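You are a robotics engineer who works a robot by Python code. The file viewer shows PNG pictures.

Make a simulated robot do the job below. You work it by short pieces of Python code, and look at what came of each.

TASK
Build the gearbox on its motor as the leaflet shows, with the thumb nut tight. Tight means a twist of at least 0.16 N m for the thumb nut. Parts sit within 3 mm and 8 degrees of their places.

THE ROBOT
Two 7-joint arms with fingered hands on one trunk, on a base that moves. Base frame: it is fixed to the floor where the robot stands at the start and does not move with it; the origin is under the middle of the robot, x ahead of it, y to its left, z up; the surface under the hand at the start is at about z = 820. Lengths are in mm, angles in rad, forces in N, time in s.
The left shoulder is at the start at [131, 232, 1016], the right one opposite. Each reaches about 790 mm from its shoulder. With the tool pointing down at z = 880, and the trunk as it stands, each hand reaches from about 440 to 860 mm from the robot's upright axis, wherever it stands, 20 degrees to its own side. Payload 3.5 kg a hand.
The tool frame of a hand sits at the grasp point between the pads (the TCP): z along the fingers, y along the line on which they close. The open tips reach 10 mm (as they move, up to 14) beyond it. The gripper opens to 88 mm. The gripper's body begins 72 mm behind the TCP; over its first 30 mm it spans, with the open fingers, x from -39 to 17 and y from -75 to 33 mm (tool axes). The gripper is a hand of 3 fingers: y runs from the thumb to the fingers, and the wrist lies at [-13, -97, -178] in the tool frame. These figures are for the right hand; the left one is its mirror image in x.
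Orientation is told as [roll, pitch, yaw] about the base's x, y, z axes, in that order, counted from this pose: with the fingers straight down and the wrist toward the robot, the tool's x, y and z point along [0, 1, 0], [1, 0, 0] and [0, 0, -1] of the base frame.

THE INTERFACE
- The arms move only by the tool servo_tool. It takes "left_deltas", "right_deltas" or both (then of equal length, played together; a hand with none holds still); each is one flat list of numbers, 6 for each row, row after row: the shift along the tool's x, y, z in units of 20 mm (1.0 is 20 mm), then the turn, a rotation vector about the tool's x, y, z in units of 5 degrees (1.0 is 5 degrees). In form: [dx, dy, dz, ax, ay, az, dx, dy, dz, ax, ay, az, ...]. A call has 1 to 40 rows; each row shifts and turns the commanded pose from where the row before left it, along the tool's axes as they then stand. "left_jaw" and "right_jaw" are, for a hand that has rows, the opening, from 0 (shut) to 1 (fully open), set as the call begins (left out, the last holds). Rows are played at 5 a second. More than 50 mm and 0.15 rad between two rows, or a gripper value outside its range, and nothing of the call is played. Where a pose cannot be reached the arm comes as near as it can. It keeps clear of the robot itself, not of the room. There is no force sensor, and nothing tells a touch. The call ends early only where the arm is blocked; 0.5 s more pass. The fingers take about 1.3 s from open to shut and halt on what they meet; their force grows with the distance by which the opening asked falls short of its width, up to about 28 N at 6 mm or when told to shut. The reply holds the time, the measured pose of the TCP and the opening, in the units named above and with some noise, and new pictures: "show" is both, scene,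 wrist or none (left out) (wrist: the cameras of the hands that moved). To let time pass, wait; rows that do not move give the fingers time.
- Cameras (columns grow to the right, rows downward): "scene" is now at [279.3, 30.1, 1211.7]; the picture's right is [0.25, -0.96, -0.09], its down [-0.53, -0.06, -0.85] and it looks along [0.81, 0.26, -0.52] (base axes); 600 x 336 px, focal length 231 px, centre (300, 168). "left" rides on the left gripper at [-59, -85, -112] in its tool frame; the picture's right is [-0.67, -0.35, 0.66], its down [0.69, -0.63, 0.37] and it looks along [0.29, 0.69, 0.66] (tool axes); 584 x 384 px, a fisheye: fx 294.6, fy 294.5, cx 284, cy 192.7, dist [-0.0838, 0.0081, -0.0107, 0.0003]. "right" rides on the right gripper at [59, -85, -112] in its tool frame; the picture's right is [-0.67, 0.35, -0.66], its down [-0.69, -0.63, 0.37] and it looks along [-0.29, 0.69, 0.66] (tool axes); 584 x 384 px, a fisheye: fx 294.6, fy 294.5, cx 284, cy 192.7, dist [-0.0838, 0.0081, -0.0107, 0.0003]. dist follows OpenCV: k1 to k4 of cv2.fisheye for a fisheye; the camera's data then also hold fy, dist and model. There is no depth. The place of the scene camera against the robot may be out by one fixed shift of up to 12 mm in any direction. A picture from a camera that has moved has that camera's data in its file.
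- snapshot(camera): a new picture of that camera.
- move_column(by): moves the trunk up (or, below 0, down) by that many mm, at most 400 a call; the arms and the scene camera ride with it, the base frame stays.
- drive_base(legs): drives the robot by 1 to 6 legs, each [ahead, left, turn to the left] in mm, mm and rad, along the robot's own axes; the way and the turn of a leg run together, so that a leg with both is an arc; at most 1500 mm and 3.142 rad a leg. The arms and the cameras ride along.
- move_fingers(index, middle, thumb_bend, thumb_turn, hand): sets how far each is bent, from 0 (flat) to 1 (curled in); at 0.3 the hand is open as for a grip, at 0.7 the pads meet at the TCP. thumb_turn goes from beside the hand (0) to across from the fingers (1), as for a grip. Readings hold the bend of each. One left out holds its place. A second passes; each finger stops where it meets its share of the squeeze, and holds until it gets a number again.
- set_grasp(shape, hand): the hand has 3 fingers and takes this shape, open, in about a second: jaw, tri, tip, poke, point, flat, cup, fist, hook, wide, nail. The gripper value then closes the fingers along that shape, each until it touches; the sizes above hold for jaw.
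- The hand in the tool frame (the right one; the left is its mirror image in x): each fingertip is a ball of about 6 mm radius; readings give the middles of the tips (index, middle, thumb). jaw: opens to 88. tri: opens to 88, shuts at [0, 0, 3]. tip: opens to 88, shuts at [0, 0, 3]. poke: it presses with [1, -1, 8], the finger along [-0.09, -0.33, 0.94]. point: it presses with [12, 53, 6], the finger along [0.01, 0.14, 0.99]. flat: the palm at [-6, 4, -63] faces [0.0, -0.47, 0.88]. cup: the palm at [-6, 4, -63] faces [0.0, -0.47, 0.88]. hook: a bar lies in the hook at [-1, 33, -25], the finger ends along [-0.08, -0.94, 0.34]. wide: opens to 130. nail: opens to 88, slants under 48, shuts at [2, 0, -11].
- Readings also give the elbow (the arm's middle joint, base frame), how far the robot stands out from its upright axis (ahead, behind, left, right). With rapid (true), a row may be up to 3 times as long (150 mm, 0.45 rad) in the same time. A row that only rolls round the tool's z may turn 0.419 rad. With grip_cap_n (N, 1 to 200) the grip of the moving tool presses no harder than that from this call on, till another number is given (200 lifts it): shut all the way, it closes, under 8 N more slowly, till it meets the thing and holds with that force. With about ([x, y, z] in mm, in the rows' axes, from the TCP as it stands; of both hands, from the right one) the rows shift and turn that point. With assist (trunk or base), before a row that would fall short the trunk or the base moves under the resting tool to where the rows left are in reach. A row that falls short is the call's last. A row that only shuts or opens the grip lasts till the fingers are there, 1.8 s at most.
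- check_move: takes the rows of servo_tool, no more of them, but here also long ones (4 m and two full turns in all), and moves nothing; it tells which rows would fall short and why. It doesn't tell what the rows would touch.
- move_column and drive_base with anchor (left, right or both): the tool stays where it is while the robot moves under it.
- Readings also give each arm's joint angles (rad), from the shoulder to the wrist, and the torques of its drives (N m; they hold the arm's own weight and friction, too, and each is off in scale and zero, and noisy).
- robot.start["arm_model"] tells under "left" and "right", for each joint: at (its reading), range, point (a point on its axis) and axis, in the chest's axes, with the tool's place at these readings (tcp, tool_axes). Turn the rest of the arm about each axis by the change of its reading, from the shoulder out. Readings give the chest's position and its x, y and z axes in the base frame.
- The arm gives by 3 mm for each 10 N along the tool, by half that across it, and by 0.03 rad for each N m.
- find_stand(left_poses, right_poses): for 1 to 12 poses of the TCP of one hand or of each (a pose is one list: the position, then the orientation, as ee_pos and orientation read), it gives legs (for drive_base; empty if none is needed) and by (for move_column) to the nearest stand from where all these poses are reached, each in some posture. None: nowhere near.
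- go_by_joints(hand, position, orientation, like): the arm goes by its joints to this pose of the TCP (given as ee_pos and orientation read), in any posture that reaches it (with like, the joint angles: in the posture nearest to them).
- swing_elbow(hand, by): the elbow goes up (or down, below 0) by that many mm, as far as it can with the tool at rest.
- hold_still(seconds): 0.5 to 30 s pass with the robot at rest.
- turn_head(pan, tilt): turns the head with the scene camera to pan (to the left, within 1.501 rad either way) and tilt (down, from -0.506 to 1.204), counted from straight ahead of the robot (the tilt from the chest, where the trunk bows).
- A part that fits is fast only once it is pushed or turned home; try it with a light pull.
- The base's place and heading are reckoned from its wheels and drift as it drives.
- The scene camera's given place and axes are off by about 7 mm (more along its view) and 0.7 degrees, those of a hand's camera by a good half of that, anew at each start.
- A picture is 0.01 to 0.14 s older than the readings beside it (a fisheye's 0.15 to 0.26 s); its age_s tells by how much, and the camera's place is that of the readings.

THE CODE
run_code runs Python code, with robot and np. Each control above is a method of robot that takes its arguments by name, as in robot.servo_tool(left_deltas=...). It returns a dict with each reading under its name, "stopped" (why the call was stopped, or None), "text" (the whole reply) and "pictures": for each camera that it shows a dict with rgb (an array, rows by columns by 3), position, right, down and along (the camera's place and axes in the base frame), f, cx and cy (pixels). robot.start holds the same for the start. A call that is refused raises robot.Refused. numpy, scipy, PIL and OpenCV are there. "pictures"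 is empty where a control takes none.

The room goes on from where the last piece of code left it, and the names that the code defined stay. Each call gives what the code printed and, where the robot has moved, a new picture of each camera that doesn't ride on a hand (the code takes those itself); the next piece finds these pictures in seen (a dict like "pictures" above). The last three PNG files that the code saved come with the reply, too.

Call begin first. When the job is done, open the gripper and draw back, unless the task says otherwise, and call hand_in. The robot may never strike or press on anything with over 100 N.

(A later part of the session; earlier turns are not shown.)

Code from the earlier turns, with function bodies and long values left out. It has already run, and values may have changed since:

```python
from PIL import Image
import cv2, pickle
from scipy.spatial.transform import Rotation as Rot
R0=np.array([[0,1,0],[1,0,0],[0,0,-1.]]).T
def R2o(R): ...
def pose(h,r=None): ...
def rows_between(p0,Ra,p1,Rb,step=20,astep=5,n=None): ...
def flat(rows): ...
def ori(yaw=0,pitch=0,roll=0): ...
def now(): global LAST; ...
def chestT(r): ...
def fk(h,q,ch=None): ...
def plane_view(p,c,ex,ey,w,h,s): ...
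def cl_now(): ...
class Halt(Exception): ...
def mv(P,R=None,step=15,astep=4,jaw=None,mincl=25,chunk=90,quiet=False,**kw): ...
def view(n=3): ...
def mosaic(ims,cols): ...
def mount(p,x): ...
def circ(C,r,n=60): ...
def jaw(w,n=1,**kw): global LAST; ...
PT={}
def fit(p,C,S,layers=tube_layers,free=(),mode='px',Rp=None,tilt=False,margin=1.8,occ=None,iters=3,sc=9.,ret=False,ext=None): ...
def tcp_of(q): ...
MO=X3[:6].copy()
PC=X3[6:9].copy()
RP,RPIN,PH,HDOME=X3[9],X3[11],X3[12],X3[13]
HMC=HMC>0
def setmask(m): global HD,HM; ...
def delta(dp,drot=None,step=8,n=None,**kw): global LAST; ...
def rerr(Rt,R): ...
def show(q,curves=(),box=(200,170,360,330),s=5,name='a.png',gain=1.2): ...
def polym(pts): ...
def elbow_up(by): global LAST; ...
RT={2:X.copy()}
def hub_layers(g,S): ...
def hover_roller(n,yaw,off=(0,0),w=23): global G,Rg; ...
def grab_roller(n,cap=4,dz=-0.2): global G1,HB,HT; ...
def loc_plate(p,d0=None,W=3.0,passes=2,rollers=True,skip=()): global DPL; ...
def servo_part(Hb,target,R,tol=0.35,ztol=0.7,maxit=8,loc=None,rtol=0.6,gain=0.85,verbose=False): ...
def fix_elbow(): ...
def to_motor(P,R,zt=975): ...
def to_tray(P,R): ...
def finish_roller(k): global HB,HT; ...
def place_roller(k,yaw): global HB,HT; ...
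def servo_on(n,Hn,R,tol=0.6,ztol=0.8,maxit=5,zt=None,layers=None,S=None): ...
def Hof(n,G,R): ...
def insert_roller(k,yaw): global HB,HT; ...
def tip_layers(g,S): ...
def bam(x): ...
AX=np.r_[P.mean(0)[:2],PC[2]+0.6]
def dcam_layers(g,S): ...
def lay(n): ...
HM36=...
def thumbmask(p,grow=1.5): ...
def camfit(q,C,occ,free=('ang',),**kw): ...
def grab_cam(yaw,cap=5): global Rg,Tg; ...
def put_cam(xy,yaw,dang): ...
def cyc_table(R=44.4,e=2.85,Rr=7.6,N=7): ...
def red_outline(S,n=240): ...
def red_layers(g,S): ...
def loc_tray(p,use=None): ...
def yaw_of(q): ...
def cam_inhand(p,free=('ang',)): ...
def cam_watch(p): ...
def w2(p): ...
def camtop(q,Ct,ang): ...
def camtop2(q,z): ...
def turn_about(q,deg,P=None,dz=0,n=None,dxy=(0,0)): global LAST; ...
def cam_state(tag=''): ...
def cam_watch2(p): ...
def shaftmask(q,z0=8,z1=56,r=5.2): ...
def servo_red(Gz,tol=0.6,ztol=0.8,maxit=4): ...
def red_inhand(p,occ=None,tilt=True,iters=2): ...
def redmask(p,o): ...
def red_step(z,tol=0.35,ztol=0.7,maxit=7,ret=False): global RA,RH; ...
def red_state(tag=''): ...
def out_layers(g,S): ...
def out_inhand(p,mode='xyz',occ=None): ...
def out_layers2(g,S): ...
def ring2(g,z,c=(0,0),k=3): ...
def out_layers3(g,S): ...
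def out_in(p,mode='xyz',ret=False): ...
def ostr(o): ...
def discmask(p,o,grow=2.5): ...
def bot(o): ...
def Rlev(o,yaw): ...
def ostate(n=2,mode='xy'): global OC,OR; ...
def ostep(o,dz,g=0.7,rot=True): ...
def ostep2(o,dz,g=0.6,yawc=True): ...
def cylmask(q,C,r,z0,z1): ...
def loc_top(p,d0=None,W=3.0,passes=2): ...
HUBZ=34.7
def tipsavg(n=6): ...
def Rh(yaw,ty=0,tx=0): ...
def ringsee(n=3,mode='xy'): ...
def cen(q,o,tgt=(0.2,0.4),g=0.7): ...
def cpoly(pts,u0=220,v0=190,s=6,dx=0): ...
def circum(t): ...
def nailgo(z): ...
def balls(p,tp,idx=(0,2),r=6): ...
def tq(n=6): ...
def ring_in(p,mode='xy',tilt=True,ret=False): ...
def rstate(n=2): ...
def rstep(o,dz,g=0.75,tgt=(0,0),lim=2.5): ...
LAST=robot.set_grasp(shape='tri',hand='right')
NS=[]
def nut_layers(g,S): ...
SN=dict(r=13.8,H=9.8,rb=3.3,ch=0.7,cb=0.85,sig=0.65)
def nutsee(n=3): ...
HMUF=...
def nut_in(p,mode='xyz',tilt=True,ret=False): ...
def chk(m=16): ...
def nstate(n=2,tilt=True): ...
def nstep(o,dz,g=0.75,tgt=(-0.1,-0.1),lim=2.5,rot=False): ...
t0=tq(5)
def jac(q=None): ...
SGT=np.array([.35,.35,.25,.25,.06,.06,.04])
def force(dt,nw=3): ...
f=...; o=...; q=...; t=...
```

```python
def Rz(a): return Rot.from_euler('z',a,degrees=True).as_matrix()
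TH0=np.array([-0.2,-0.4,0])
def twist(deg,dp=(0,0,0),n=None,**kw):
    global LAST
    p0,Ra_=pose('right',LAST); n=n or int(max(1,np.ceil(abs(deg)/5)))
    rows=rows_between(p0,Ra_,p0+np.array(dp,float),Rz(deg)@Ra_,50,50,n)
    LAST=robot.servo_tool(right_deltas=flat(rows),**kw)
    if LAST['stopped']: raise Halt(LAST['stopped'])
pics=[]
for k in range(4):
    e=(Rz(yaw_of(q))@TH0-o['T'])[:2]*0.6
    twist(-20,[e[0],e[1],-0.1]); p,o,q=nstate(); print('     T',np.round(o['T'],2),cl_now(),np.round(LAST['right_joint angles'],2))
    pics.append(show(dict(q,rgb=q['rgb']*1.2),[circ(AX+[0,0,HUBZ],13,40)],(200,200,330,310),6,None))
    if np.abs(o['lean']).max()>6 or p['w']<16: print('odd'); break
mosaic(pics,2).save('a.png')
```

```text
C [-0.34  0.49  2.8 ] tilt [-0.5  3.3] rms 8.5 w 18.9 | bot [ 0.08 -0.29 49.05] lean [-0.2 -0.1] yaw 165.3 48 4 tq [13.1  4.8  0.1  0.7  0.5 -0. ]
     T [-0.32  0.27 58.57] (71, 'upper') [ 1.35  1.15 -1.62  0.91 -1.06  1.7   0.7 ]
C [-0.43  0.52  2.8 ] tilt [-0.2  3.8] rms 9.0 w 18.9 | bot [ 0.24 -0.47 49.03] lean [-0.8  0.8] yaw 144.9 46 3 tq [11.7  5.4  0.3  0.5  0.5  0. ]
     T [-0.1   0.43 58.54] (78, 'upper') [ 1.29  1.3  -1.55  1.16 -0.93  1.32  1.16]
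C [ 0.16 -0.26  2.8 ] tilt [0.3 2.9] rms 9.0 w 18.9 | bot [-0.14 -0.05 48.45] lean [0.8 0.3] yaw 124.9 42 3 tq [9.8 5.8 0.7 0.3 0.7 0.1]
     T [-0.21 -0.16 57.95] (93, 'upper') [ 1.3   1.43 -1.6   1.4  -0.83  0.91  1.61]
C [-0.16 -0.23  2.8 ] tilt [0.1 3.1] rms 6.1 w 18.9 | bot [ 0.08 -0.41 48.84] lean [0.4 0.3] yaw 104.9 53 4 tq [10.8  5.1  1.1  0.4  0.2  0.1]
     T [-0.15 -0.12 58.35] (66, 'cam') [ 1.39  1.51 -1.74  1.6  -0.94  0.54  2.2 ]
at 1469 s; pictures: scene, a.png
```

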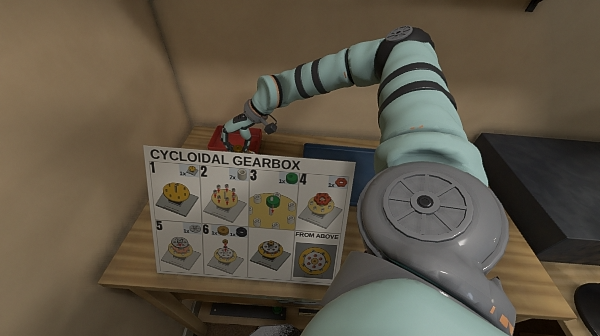

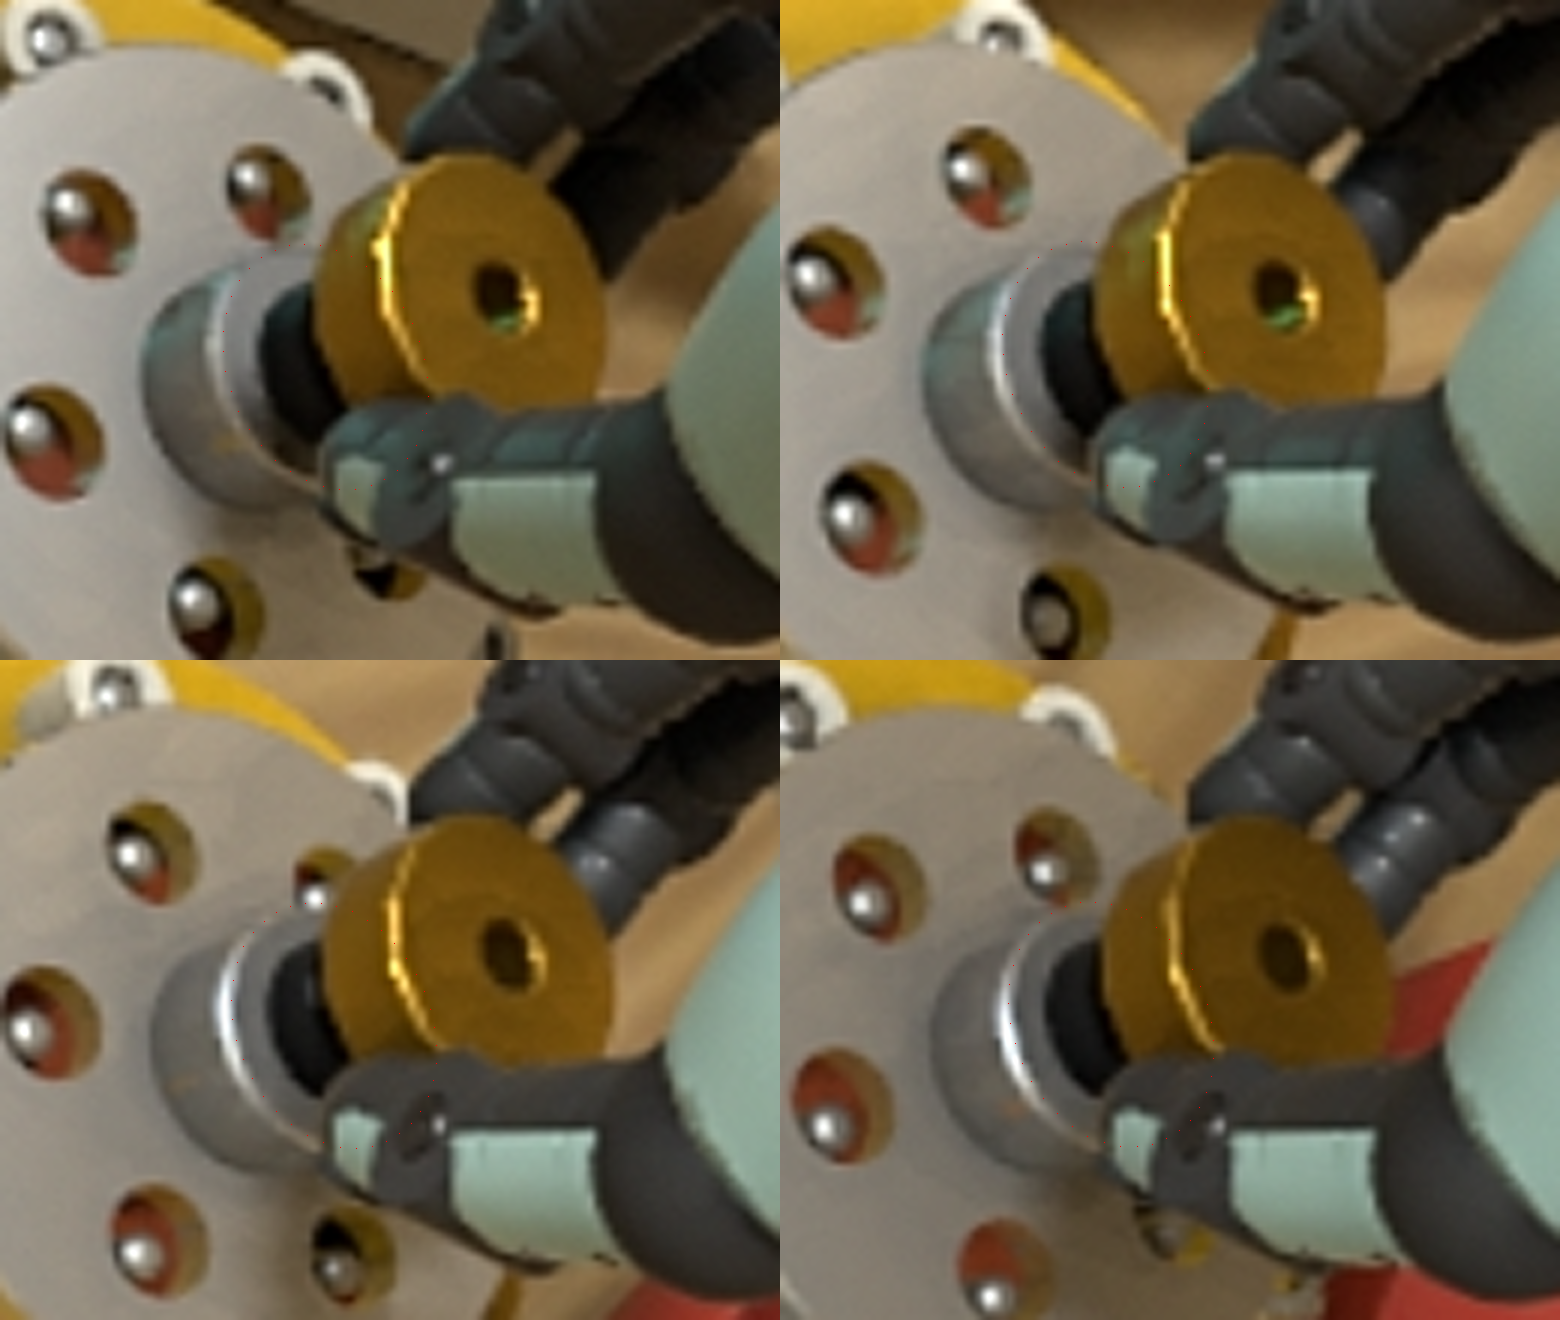

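```python
print(jaw(38,2))
HMO38=cpoly([(185,680),(215,610),(290,585),(380,585),(410,595),(570,570),(640,500),(760,310),(840,200),(840,840),(200,840)],220,190,7)|cpoly([(375,150),(400,100),(480,0),(840,0),(840,200),(720,240),(600,335),(540,338),(495,290),(490,215),(440,235),(390,205)],220,190,7)|polym([(338,150),(584,150),(584,384),(330,384),(245,305),(338,300)])
NZ=61.5
def nut_free(n=3,show_=False):
    global NZ
    p=view(n); setmask(HMO38|HM36|cylmask(mount(p,MO),AX,16,NZ-13,NZ+1)); q=loc_top(p); los=AX-q['position']; lat=np.cross(los,[0,0,1.]); lat/=np.linalg.norm(lat)
    o=fit(q,AX+[0,0,NZ],SN,nut_layers,mode=[[0,0,1],lat],occ=HMO38,iters=3); o['z']=o['C'][2]-AX[2]; o['T']=tcp_of(q)[0]-AX; o['yaw']=yaw_of(q)%360
    print('nut z %.2f lat %.2f rms %.1f'%(o['z'],(o['C']-AX)@lat,o['rms']),'T',np.round(o['T'],2),'yaw %.1f'%o['yaw'],q['nrim'],q['nob'],cl_now()); return p,o,q
pics=[]
for k in range(5):
    p,o,q=nut_free(); pics.append(show(dict(q,rgb=q['rgb']*1.2),[circ(o['C'],13.1,40)],(200,200,330,310),4,None))
    if k<4: e=(Rz(o['yaw'])@TH0-o['T'])[:2]*0.6; twist(20,[e[0],e[1],0],n=3)
mosaic(pics,3).save('a.png')
```

```text
36.4
nut z 60.93 lat 0.18 rms 5.1 T [-0.65  0.44 57.39] yaw 105.0 50 4 (66, 'cam')
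nut z 60.74 lat -0.23 rms 6.6 T [-0.25 -0.76 57.33] yaw 125.0 45 3 (92, 'upper')
nut z 60.85 lat -0.23 rms 7.0 T [ 1.09  0.19 57.35] yaw 144.9 42 3 (77, 'upper')
nut z 61.02 lat -0.24 rms 7.8 T [ 0.9   0.72 58.32] yaw 165.2 46 4 (70, 'upper')
nut z 61.19 lat -0.63 rms 10.5 T [ 1.04  0.64 57.92] yaw 185.6 34 2 (61, 'upper')
at 1477 s; pictures: scene, a.png
```

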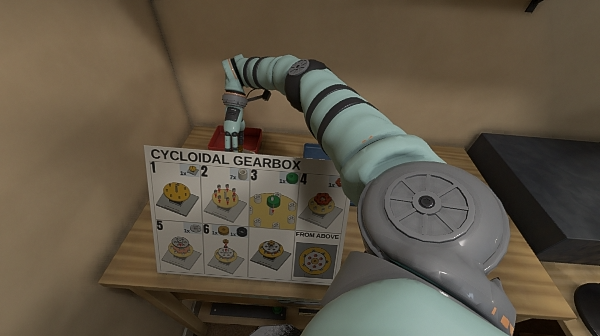

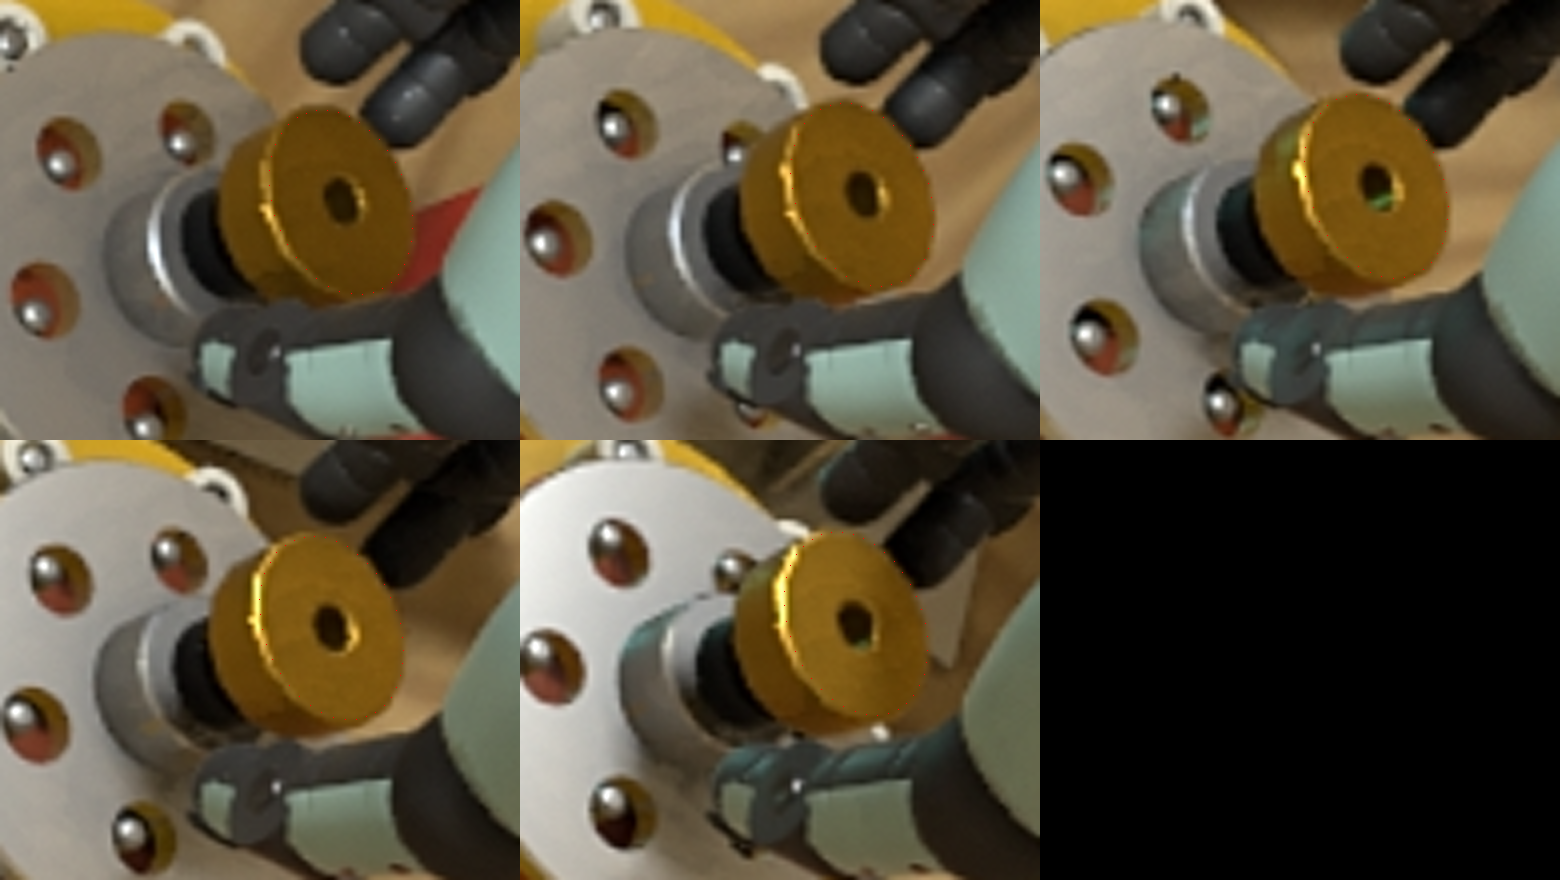

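```python
RTILT=Rot.from_rotvec(np.radians([0,-2.5,0])).as_matrix()
def align(yaw,zt,maxit=3,tol=0.6):
    for i in range(maxit+1):
        p=view(2); setmask(HMO38|HM36|cylmask(mount(p,MO),AX,16,NZ-13,NZ+1)); q=loc_top(p); T,Rt=tcp_of(q); e=AX+Rz(yaw)@TH0+[0,0,zt]-T; r=rerr(Rt,Rz(yaw)@RTILT@R0)
        if q['nrim']<15 or np.abs(q['d'][:3]).max()>4.5 or q['err']>0.35: show(q,[circ(PC,RP,150)],(60,60,400,384),2.5); raise Halt('plate not located %s %s'%(q['nrim'],q['d']))
        if (np.linalg.norm(e[:2])<tol and abs(e[2])<0.8 and np.linalg.norm(r)<2) or i==maxit: return q,e
        delta(e*0.85,r*0.9 if np.linalg.norm(r)>1.0 else None)
LOG=[]; TURN=80.
def stroke(y0=185,y1=105,cap=10,dz=-0.4,look=False):
    global NZ,TURN
    if cl_now()[0]<72: elbow_up(20)
    c0=cl_now()[0]
    if c0<45: raise Halt('elbow low')
    q,e=align(y0,NZ-2.8); jaw(0,1,grip_cap_n=cap); w0=LAST['right_gripper_width']
    if not 15<w0<25: jaw(0,2); w0=LAST['right_gripper_width']
    if not 15<w0<25: raise Halt('grip %s'%w0)
    tqs=[]; pa=view(1) if look else None
    for k in range(2): twist((y1-y0)/2,[0,0,dz/2]); tqs.append(np.round(LAST['right_joint torques'],2)[[4,5,6]])
    w1=LAST['right_gripper_width']; tips=np.round(LAST['right_fingertips'],0)[:,0]; pb=view(2); jaw(38,1); TURN+=y0-y1
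    print('turn %d'%TURN,'e',np.round(e,1),'cl',c0,'w',w0,w1,'tipx',tips,tqs[1],end=' '); p,o,q=nut_free(); NZ=o['z']; LOG.append((TURN,NZ)); return pa,pb,p,o,q
def back(y0=105,y1=185):
    for k in range(2):
        twist((y1-y0)/2,n=6)
        if cl_now()[0]<45: raise Halt('clearance')
NZ=60.9; LOG.append((80,60.9)); pics=[]
for k in range(4):
    pa,pb,p,o,q=stroke(look=True); pics+=[show(dict(pa,rgb=pa['rgb']*1.2),[],(230,205,320,295),4,None),show(dict(pb,rgb=pb['rgb']*1.2),[],(230,205,320,295),4,None)]; back()
mosaic(pics,4).save('a.png')
```

```text
elbow [558.6, 197.7, 1224.3] [ 1.52  0.93 -2.13  0.63 -0.92  2.02  0.12] (76, 'upper') [625.6, 388.6, 952.3]
turn 160 e [-0.4  0.3 -0.4] cl 76 w 19.0 18.0 tipx [ 8. -7. -0.] [0.34 0.66 0.14] nut z 60.75 lat 0.22 rms 5.1 T [-1.49  0.13 56.94] yaw 105.3 53 4 (67, 'cam')
turn 240 e [0.3 0.1 0.6] cl 77 w 19.6 19.5 tipx [ 7. -8.  0.] [0.37 0.52 0.1 ] nut z 60.56 lat 0.28 rms 5.2 T [-0.77 -0.07 57.31] yaw 105.2 48 4 (68, 'cam')
turn 320 e [-0.2  0.3 -0.2] cl 76 w 20.8 20.3 tipx [ 7. -8. -0.] [0.49 0.57 0.17] nut z 60.34 lat 0.20 rms 5.1 T [-0.87 -0.75 57.4 ] yaw 105.3 50 4 (69, 'cam')
turn 400 e [-0.7  0.1  0.1] cl 76 w 22.6 20.0 tipx [ 8. -7. -0.] [0.48 0.83 0.16] nut z 60.07 lat 0.21 rms 5.2 T [-1.42 -0.01 57.15] yaw 104.2 49 4 (65, 'cam')
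at 1531 s; pictures: scene, a.png
```

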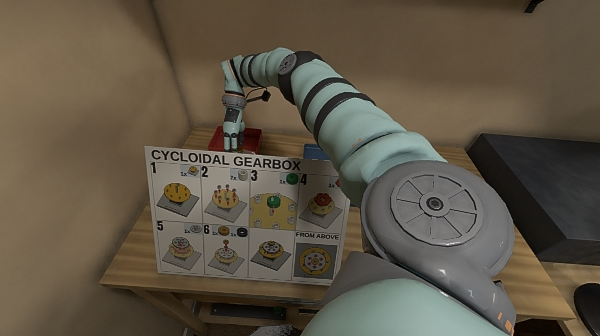

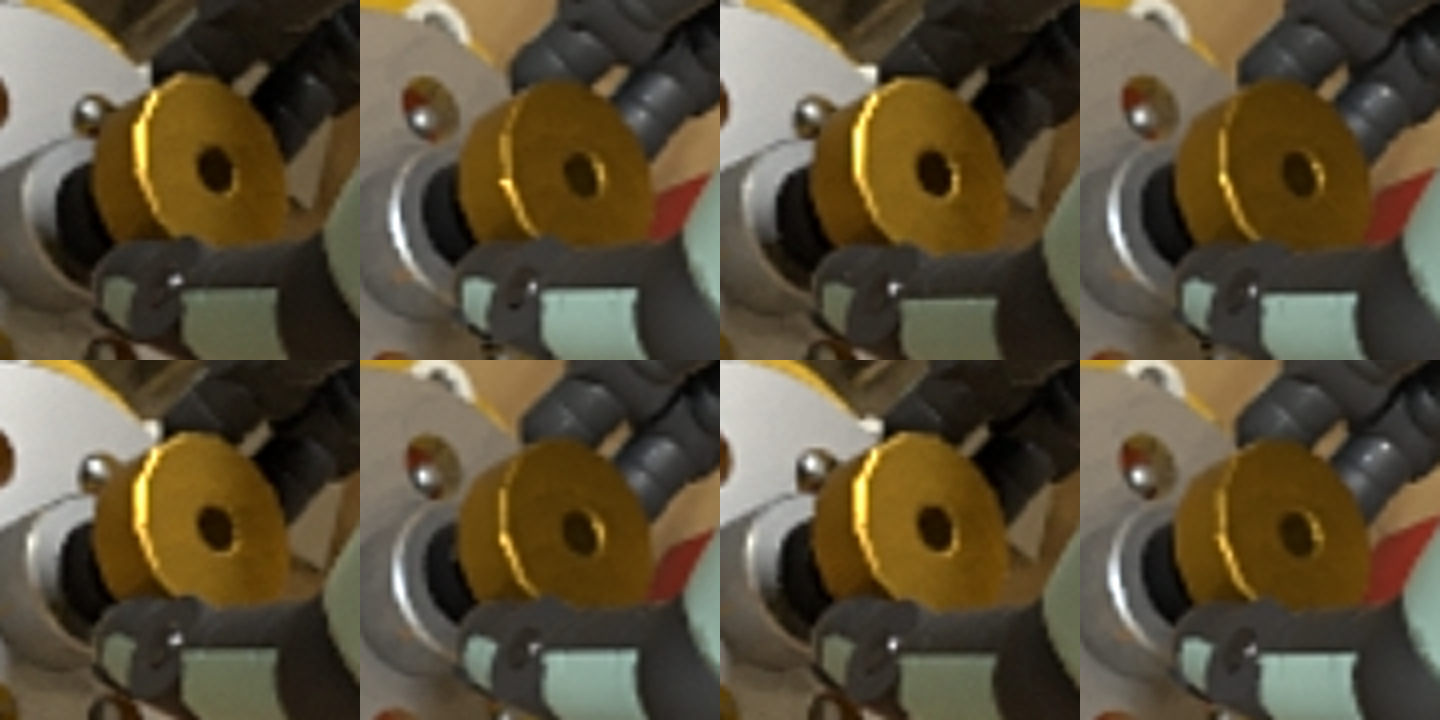

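```python
def plate_ok():
    p=view(1); setmask(HMUF|HM36|HMC|cylmask(mount(p,MO),AX,16,NZ-13,NZ+1)); q=loc_top(p)
    return q,(q['nrim']>=15 and q['nob']>=2 and abs(q['d'][5])<1.5 and q['err']<0.35)
TQ=[]
def stroke(y0=185,y1=104,cap=10,dz=-0.25,parts=3):
    global NZ,TURN
    if cl_now()[0]<72: elbow_up(15)
    c0=cl_now()[0]
    if c0<45: raise Halt('elbow low')
    q,e=align(y0,NZ-2.8); jaw(0,1,grip_cap_n=cap); w0=LAST['right_gripper_width']
    if not 15<w0<25: jaw(0,2); w0=LAST['right_gripper_width']
    if not 15<w0<25: raise Halt('grip %s'%w0)
    rec=[]; e=np.zeros(2)
    for k in range(parts):
        twist((y1-y0)/parts,[e[0],e[1],dz/parts]); t=np.array(LAST['right_joint torques']); q,ok=plate_ok(); TURN+=(y0-y1)/parts
        e=np.clip((AX+Rz(yaw_of(q))@TH0-tcp_of(q)[0])[:2],-1,1)*0.5; rec.append((t+np.array(LAST['right_joint torques']))/2)
        if not ok: show(q,[circ(PC,RP,150),np.array([RT[k] for k in range(7)])],(100,140,380,384),3.5); raise Halt('plate moved? %s %s %s'%(q['nrim'],q['nob'],q['d']))
    TQ.append(rec); w1=LAST['right_gripper_width']; tips=np.round(LAST['right_fingertips'],0)[:,0]; pb=q; jaw(38,1)
    print('turn %d'%TURN,'cl',c0,'w',w0,w1,'tipx',tips,'t7',np.round(np.array(rec)[:,6],2),end=' '); p,o,q=nut_free(); d=NZ-o['z']; NZ=o['z']; LOG.append((TURN,NZ)); return pb,p,o,q,d
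pics=[]
for k in range(7):
    pb,p,o,q,d=stroke(); pics.append(show(dict(pb,rgb=pb['rgb']*1.2),[],(230,205,320,295),4,None)); back()
    if d<0.07: print('no advance'); break
mosaic(pics,4).save('a.png')
```

```text
turn 481 cl 74 w 20.8 19.4 tipx [ 6. -8. -2.] t7 [-0.04  0.04  0.11] nut z 59.84 lat 0.30 rms 5.3 T [-0.9  -0.06 57.67] yaw 103.6 48 4 (64, 'cam')
turn 562 cl 73 w 20.1 19.5 tipx [ 8. -8.  1.] t7 [0.09 0.05 0.09] nut z 59.72 lat 0.33 rms 5.5 T [-0.72  0.34 57.36] yaw 103.1 50 4 (63, 'cam')
turn 643 cl 78 w 21.4 19.8 tipx [ 7. -7. -1.] t7 [ 0.   -0.    0.05] nut z 59.56 lat 0.24 rms 5.6 T [-0.87  0.67 57.1 ] yaw 102.4 50 4 (62, 'cam')
turn 724 cl 76 w 23.0 21.8 tipx [ 7. -8.  0.] t7 [-0.    0.07  0.11] nut z 59.17 lat 0.11 rms 4.9 T [-1.08  0.15 56.7 ] yaw 103.2 54 4 (63, 'cam')
turn 805 cl 75 w 22.2 21.1 tipx [ 7. -8. -1.] t7 [-0.    0.08  0.08] nut z 59.06 lat 0.18 rms 5.5 T [-1.23  0.15 56.83] yaw 102.3 49 4 (63, 'cam')
turn 886 cl 74 w 21.2 21.6 tipx [ 7. -9. -0.] t7 [0.08 0.08 0.11] nut z 58.76 lat 0.31 rms 5.4 T [-0.65  0.41 55.99] yaw 103.1 51 4 (62, 'cam')
turn 967 cl 74 w 20.7 20.4 tipx [ 8. -8. -1.] t7 [0.   0.06 0.06] nut z 58.61 lat 0.25 rms 5.3 T [-0.05 -0.36 55.73] yaw 101.6 51 3 (61, 'cam')
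at 1631 s; pictures: scene, a.png
```

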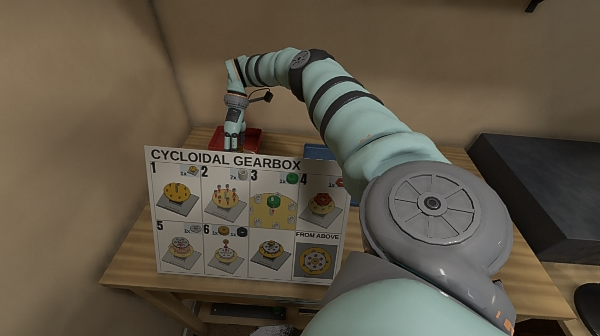

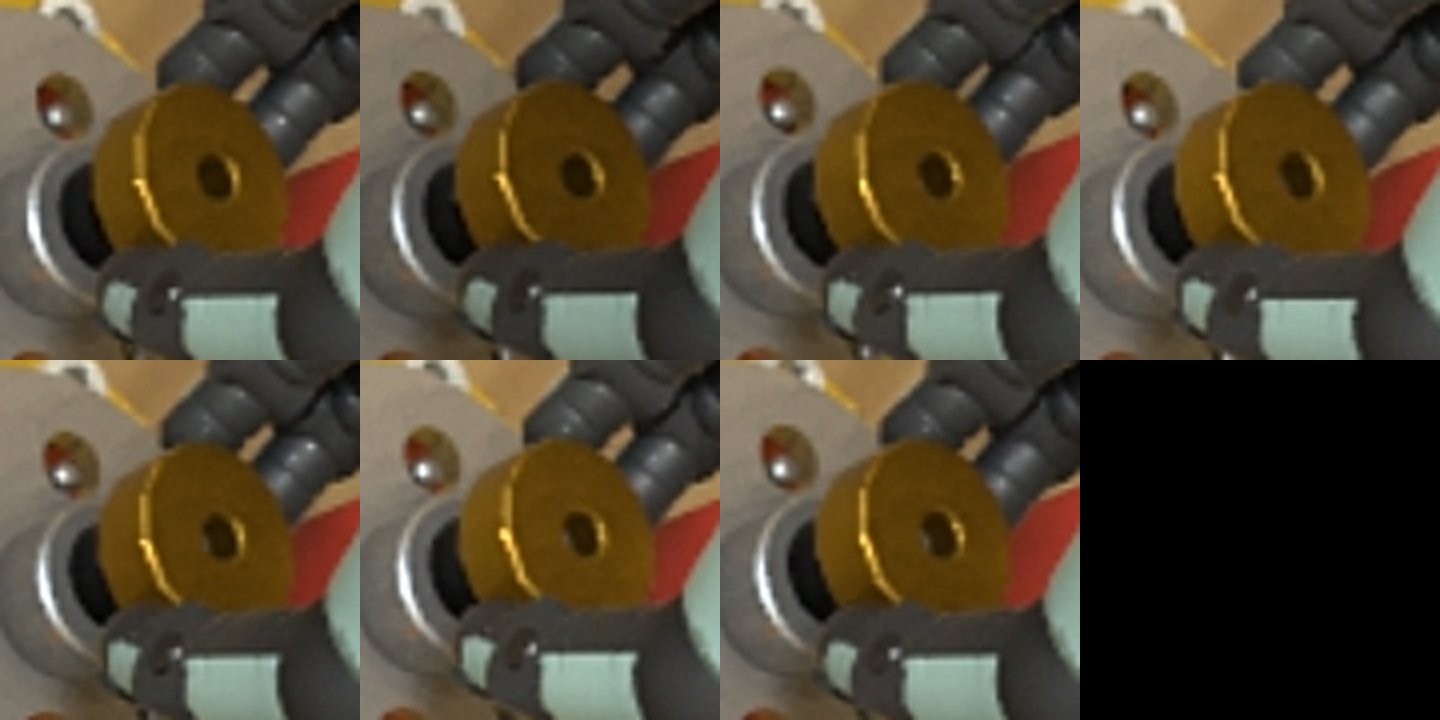

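```python
def back(y1=185):
    y0=np.degrees(R2o(pose('right',LAST)[1])[2])%360
    for k in range(2):
        twist((y1-y0)/2,n=6)
        if cl_now()[0]<45: raise Halt('clearance')
twist(2.5); pics=[]
for k in range(7):
    pb,p,o,q,d=stroke(); pics.append(show(dict(pb,rgb=pb['rgb']*1.2),[],(230,205,320,295),4,None)); back()
    if d<0.05: print('no advance'); break
mosaic(pics,4).save('a.png')
```

```text
turn 1048 cl 74 w 20.6 20.7 tipx [ 8. -7. -0.] t7 [-0.02  0.06  0.06] nut z 58.39 lat 0.31 rms 5.3 T [ 0.02 -0.45 55.27] yaw 103.2 49 4 (63, 'cam')
elbow [555.4, 200.8, 1230.0] [ 1.55  0.92 -2.24  0.65 -0.82  1.97  0.11] (81, 'upper') [625.2, 388.0, 949.9]
turn 1129 cl 81 w 21.4 20.5 tipx [ 7. -7.  0.] t7 [0.11 0.09 0.08] nut z 58.19 lat 0.31 rms 5.2 T [-0.16 -0.08 55.56] yaw 102.9 52 4 (64, 'cam')
turn 1210 cl 73 w 20.9 20.1 tipx [ 7. -7. -0.] t7 [0.   0.1  0.12] nut z 57.87 lat 0.36 rms 5.1 T [-0.71  0.08 55.53] yaw 103.7 52 4 (64, 'cam')
elbow [546.2, 211.9, 1228.0] [ 1.59  0.86 -2.47  0.61 -0.64  2.02  0.02] (80, 'upper') [623.4, 386.4, 950.2]
turn 1291 cl 80 w 21.2 21.1 tipx [ 7. -7.  0.] t7 [0.04 0.08 0.06] nut z 57.76 lat 0.19 rms 5.0 T [-0.59  0.13 54.44] yaw 103.3 52 4 (63, 'cam')
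turn 1372 cl 76 w 22.3 21.0 tipx [ 7. -7. -2.] t7 [ 0.    0.04 -0.02] nut z 57.58 lat 0.22 rms 5.5 T [-0.03  0.39 55.42] yaw 104.0 51 4 (65, 'cam')
turn 1453 cl 75 w 19.3 17.9 tipx [ 7. -8. -0.] t7 [0.01 0.06 0.1 ] nut z 57.30 lat 0.22 rms 5.1 T [-0.39 -0.21 54.68] yaw 103.8 51 4 (65, 'cam')
turn 1534 cl 72 w 21.0 20.8 tipx [ 6. -7.  1.] t7 [0.08 0.2  0.06] nut z 57.14 lat 0.26 rms 5.3 T [-1.95  0.02 54.97] yaw 103.7 51 4 (63, 'cam')
at 1735 s; pictures: scene, a.png
```

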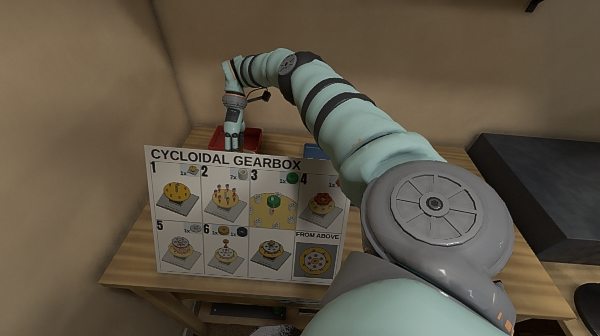

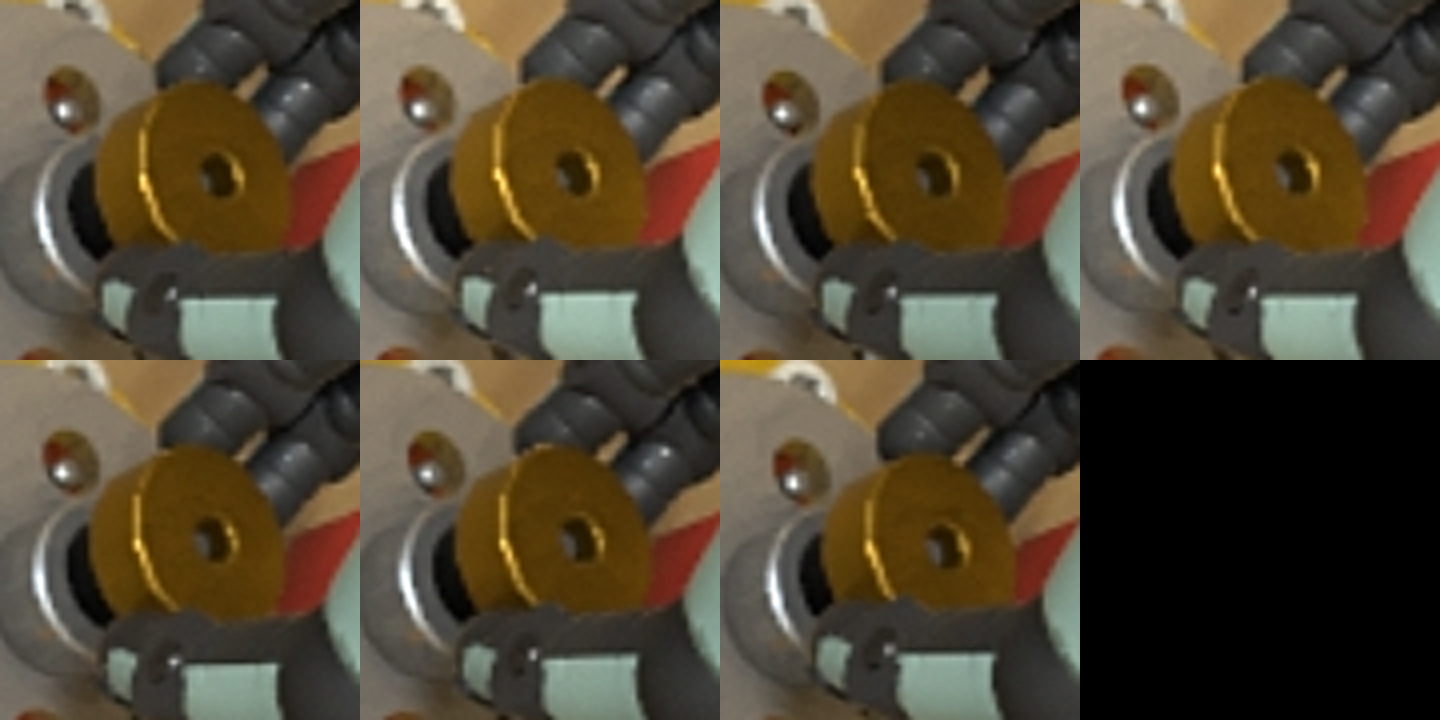

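```python
def nutp_layers(g,S):
    r,H,rb,ch,cb,N=S['r'],S['H'],S['rb'],S['ch'],S['cb'],S['N']; a0=np.radians(S['ang'])
    def fp(z,rr):
        h=g.h(z); a=(np.arctan2(h[...,1],h[...,0])-a0+np.pi/N)%(2*np.pi/N)-np.pi/N; return np.linalg.norm(h,axis=-1)*np.cos(a)-rr
    fw=np.min([fp(-ch-(H-ch)*t,r) for t in np.linspace(0,1,9)],0); ft=fp(0,r-ch); fc=np.minimum(fp(-ch,r),ft); f2=g.fdisc(0,rb+cb)
    L=[(None,g.lin(-H/2,r*1.5,deg=2)+ring2(g,-H/2,k=4)[3:]),(g.S(fw),g.wall(-H/2,r)),(g.S(fc),ring2(g,0,k=4)),(g.S(ft),g.lin(0,r))]
    return L,np.where(f2<2,99,np.minimum(fw,fc))
for N in (10,12,14,16):
    r_=[fit(NS[0],PT['nut'],dict(SN,r=13.6,N=N,ang=a),nutp_layers,mode='px',free=('r',),iters=1)['rms'] for a in np.arange(8)*45/N]
    print(N,np.round(r_,2))
for N in (10,12,14,16):
    r_=[fit(q,o['C'],dict(SN,r=13.6,N=N,ang=a),nutp_layers,mode='px',free=('r',),occ=HMO38,iters=1)['rms'] for a in np.arange(8)*45/N]
    print(N,np.round(r_,2))
print(np.round(np.array(TQ)[-4:,:,:],2))
```

```text
10 [4.9  5.51 5.77 5.76 5.43 5.04 4.69 4.59]
12 [4.11 4.52 5.05 5.31 5.34 5.04 4.52 4.13]
14 [3.79 3.89 4.39 4.91 5.14 5.1  4.79 4.21]
16 [4.29 4.07 4.12 4.4  4.67 4.78 4.76 4.59]
10 [5.15 5.04 5.25 5.45 5.62 5.68 5.59 5.34]
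12 [5.09 4.79 4.74 4.8  5.01 5.31 5.41 5.33]
14 [5.23 5.18 4.98 4.67 4.51 4.62 4.8  5.06]
16 [4.71 4.76 4.88 4.92 4.89 4.79 4.68 4.67]
[[[13.82  5.16  3.4  -1.9   0.26  0.5   0.04]
  [11.79  3.64  4.16 -0.71  0.32  0.72  0.08]
  [11.5   1.12  4.96 -0.36  0.32  0.54  0.06]]

 [[14.98  5.37  4.48 -2.56  0.44  0.39  0.  ]
  [12.21  4.48  5.18 -1.15  0.42  0.66  0.04]
  [11.54  1.62  4.9  -1.38  0.16  0.1  -0.02]]

 [[12.64  5.28  2.86 -2.15 -0.12  0.42  0.01]
  [11.38  4.34  4.01 -0.82  0.26  0.72  0.06]
  [10.73  1.61  4.66  0.1   0.3   0.56  0.1 ]]

 [[14.5   4.67  4.97 -1.38  0.83  0.96  0.08]
  [12.4   3.01  5.32  0.52  0.8   0.97  0.2 ]
  [12.09  2.06  5.4  -1.76  0.2  -0.28  0.06]]]
at 1735 s; pictures: none, as the robot has not moved
```

```python
PER=360/14
def nut_phase(q,occ):
    los=AX-q['position']; lat=np.cross(los,[0,0,1.]); lat/=np.linalg.norm(lat)
    o=fit(q,AX+[0,0,NZ],SN,nut_layers,mode=[[0,0,1],lat],occ=occ,iters=2); A=np.arange(4)*PER/4
    r=np.array([fit(q,o['C'],dict(SN,r=13.6,N=14,ang=a),nutp_layers,mode='px',occ=occ,iters=1)['rms']**2 for a in A])
    z=-(r*np.exp(1j*np.radians(A*14))).sum(); return np.degrees(np.angle(z))/14,abs(z)/r.sum(),o['C'][2]-AX[2]
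def wrapd(a,c=0): return (a-c+PER/2)%PER-PER/2+c
def stroke2(y0=182,y1=104,cap=10,dz=-0.22,parts=6,stop_on_slip=True):
    global NZ,TURN
    if cl_now()[0]<70: elbow_up(15)
    c0=cl_now()[0]
    if c0<45: raise Halt('elbow low')
    q,e=align(y0,NZ-2.8,tol=0.5); jaw(0,1,grip_cap_n=cap); w0=LAST['right_gripper_width']
    if not 15<w0<25: raise Halt('grip %s'%w0)
    q,ok=plate_ok(); ph,a,z=nut_phase(q,HMUF); yw=yaw_of(q); slips=[]; rec=[]; e=np.zeros(2); st=(y1-y0)/parts
    for k in range(parts):
        twist(st,[e[0],e[1],dz/parts]); t=np.array(LAST['right_joint torques']); q,ok=plate_ok(); TURN-=st
        e=np.clip((AX+Rz(yaw_of(q))@TH0-tcp_of(q)[0])[:2],-1,1)*0.5; rec.append((t+np.array(LAST['right_joint torques']))/2)
        ph2,a,z=nut_phase(q,HMUF); slips.append(wrapd(ph2-ph-st,-st/2)); ph=ph2
        if not ok and yaw_of(q)%360<165: show(q,[circ(PC,RP,150),np.array([RT[k] for k in range(7)])],(100,140,380,384),3.5); raise Halt('plate moved? %s %s %s'%(q['nrim'],q['nob'],q['d']))
        if stop_on_slip and len(slips)>1 and sum(slips[-2:])>14: print('SLIPS'); break
    TQ.append(rec); w1=LAST['right_gripper_width']; tips=np.round(LAST['right_fingertips'],0)[:,0]; pb=q; jaw(38,1)
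    print('turn %d'%TURN,'cl',c0,'slip',np.round(slips,0),'tipx',tips,'t7',np.round(np.array(rec)[:,6],2),end=' '); p,o,q=nut_free(); d=NZ-o['z']; NZ=o['z']; LOG.append((TURN,NZ)); return pb,slips,d
import time; t_=time.time(); pics=[]; twist(-3)
for k in range(4):
    pb,slips,d=stroke2(); pics.append(show(dict(pb,rgb=pb['rgb']*1.2),[],(230,205,320,295),4,None))
    if sum(slips)>14: break
    back(182)
mosaic(pics,4).save('a.png'); print(time.time()-t_)
```

```text
SLIPS
turn 1560 cl 75 slip [12. 12.] tipx [ 7. -8. -3.] t7 [0.02 0.2 ] nut z 57.26 lat -0.28 rms 7.1 T [-0.14  0.04 53.87] yaw 155.3 49 4 (94, 'upper')
40.100284576416016
at 1744 s; pictures: scene, a.png
```

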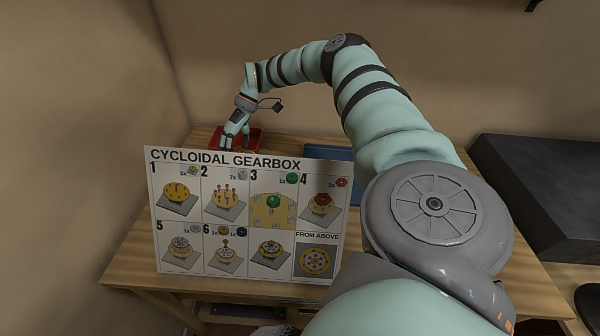

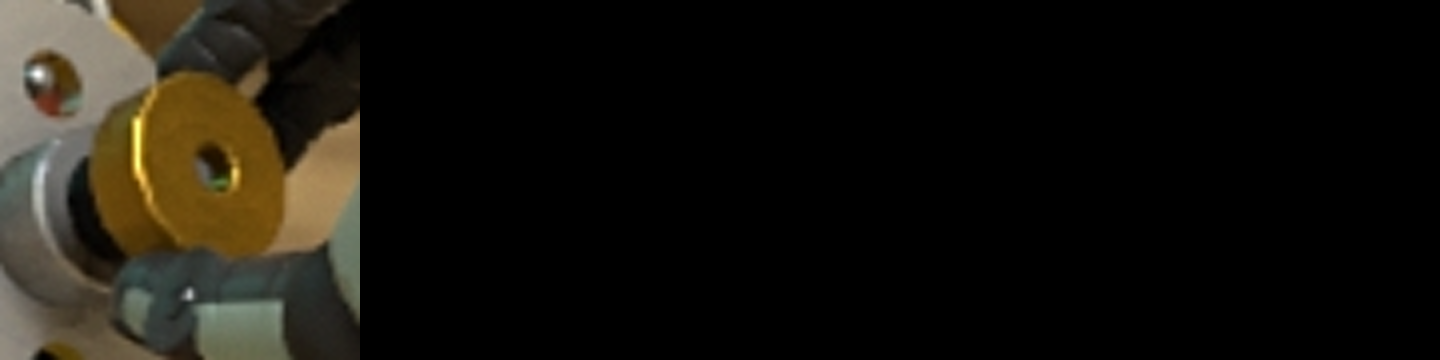

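```python
delta([0,0,30],step=8); mv(AX+[0,0,90],ori(115),quiet=True); jaw(16,1)
mv([690,270,980],ori(108),quiet=True); mv([693,258,900],ori(108),quiet=True); mv([693,258,858],ori(108))
p=view(12); q=mount(p,MO); SV=q
Image.fromarray(np.clip(p['rgb']*1.2,0,255).astype(np.uint8)).resize((1168,768),Image.BICUBIC).save('a.png')
d=AX-q['position']; d[2]=0; d/=np.linalg.norm(d); ex=np.cross(d,[0,0,1.]); im=np.clip(plane_view(q,AX+[0,0,28],ex,[0,0,-1],130,80,9)*1.4,0,255).astype(np.uint8).copy()
for z in (0,14,20,34.7,41.7,47,57.2): y=int((40-(z-28))*9); cv2.line(im,(0,y),(60,y),(255,0,0),1); cv2.putText(im,str(z),(65,y+5),0,0.5,(255,0,0))
Image.fromarray(im).save('b.png'); print(q['position']-AX)
```

```text
at [693.  256.9 856.7] err [ 0.  -1.1 -1.3] [ 0.58 -0.11  0.12] q [ 1.22  1.56 -1.98  1.42 -0.19  0.61  1.2 ] cl (95, 'fore') s 284.0
[  33.624 -236.5     80.809]
at 1757 s; pictures: scene, a.png, b.png
```

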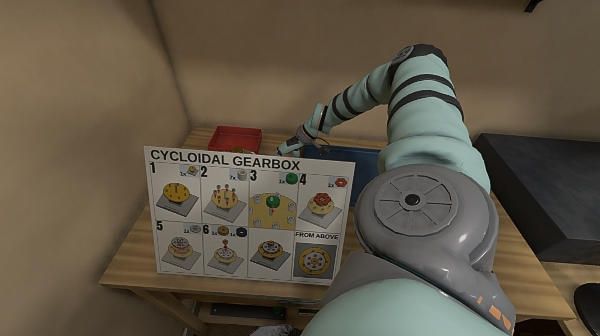

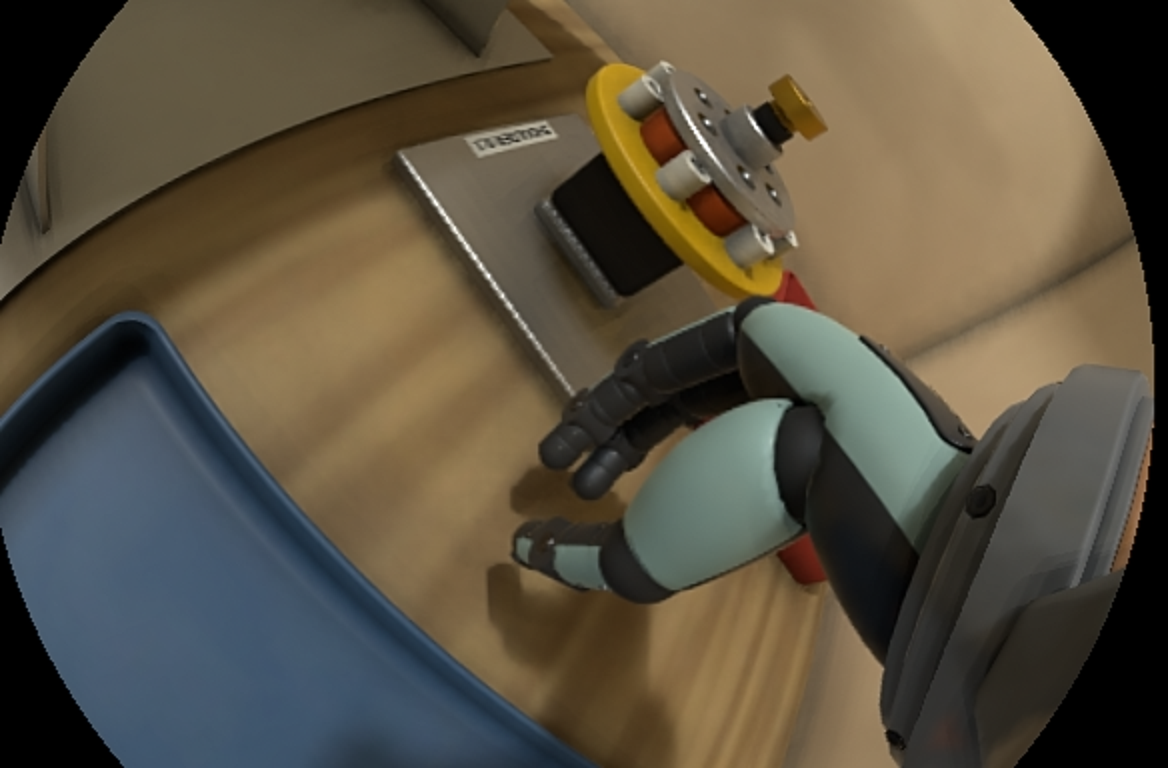

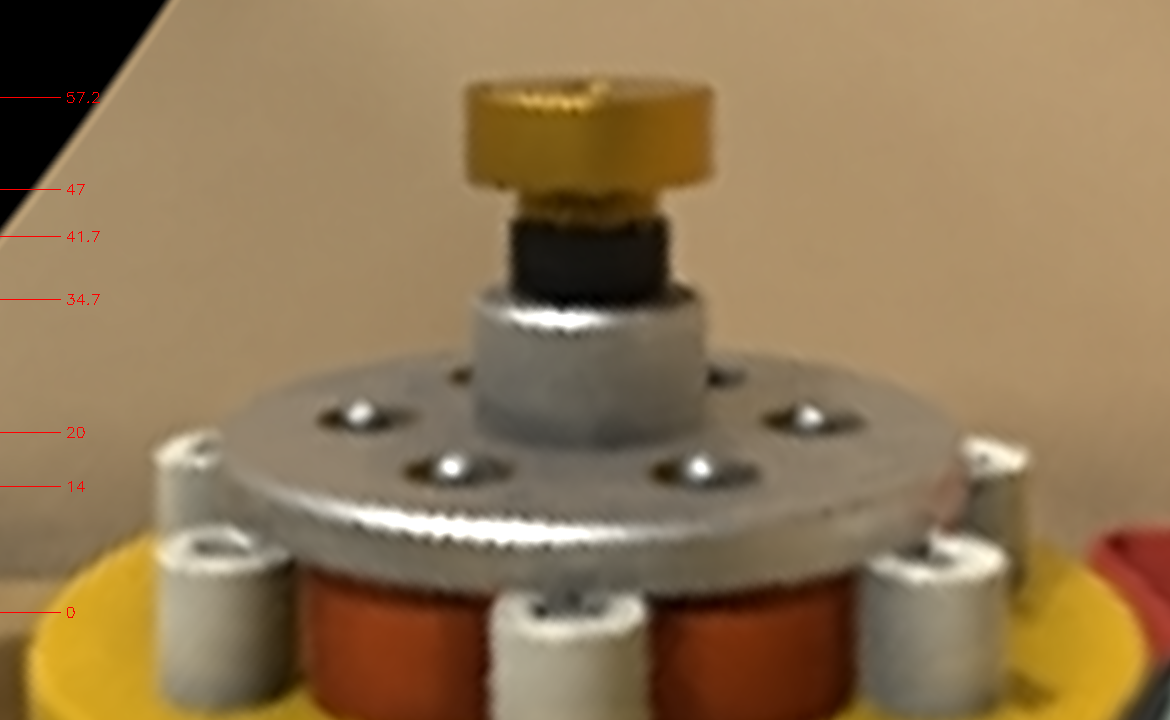

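```python
mv([693,258,900],ori(108),quiet=True); mv([690,275,985],ori(110),quiet=True); jaw(38,1); fix_elbow(); mv(AX+[0,0,88],ori(118),quiet=True); mv(AX+[0,0,84],Rz(152)@RTILT@R0)
q,e=align(152,72); q,e=align(152,62); q,e=align(152,NZ-2.8,tol=0.4); print(e,cl_now())
def tqn(n=8):
    T=[]
    for i in range(n): now(); T.append(LAST['right_joint torques'])
    return np.mean(T,0),np.std(T,0)
BASE=[]
for k in range(8):
    twist(-4,n=2); t,s=tqn(); BASE.append(t); print(np.round(t,2),np.round(s[4:],2))
p,o,q=nut_free(); print('phase',nut_phase(q,HMO38))
```

```text
at [624.4 386.5 976.7] err [-0.6 -0.2 -1.6] [ 0.09  0.17 -0.11] q [ 1.53  1.28 -1.89  1.12 -0.76  1.4   0.95] cl (106, 'upper') s 284.0
[-0.309 -0.397  0.423] (95, 'upper')
[13.23  5.74  4.48 -1.67  0.27  0.27 -0.02] [0.03 0.02 0.02]
[13.01  5.57  4.77 -1.7   0.27  0.23 -0.02] [0.01 0.02 0.02]
[12.79  5.43  4.76 -1.62  0.26  0.22 -0.03] [0.04 0.02 0.02]
[12.45  5.55  4.91 -1.54  0.25  0.2  -0.02] [0.02 0.03 0.02]
[12.23  5.36  4.89 -1.41  0.24  0.17 -0.03] [0.02 0.03 0.02]
[12.18  5.08  5.07 -1.36  0.23  0.15 -0.03] [0.02 0.02 0.02]
[11.94  5.03  5.08 -1.39  0.21  0.13 -0.03] [0.03 0.04 0.01]
[11.65  4.8   5.15 -1.12  0.2   0.08 -0.03] [0.01 0.01 0.02]
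nut z 56.99 lat -0.07 rms 5.8 T [-0.34 -0.05 53.59] yaw 119.8 37 3 (94, 'cam')
phase (np.float64(12.066392373194946), np.float64(0.06960371778953248), np.float64(56.98839963989553))
at 1815 s; pictures: scene
```

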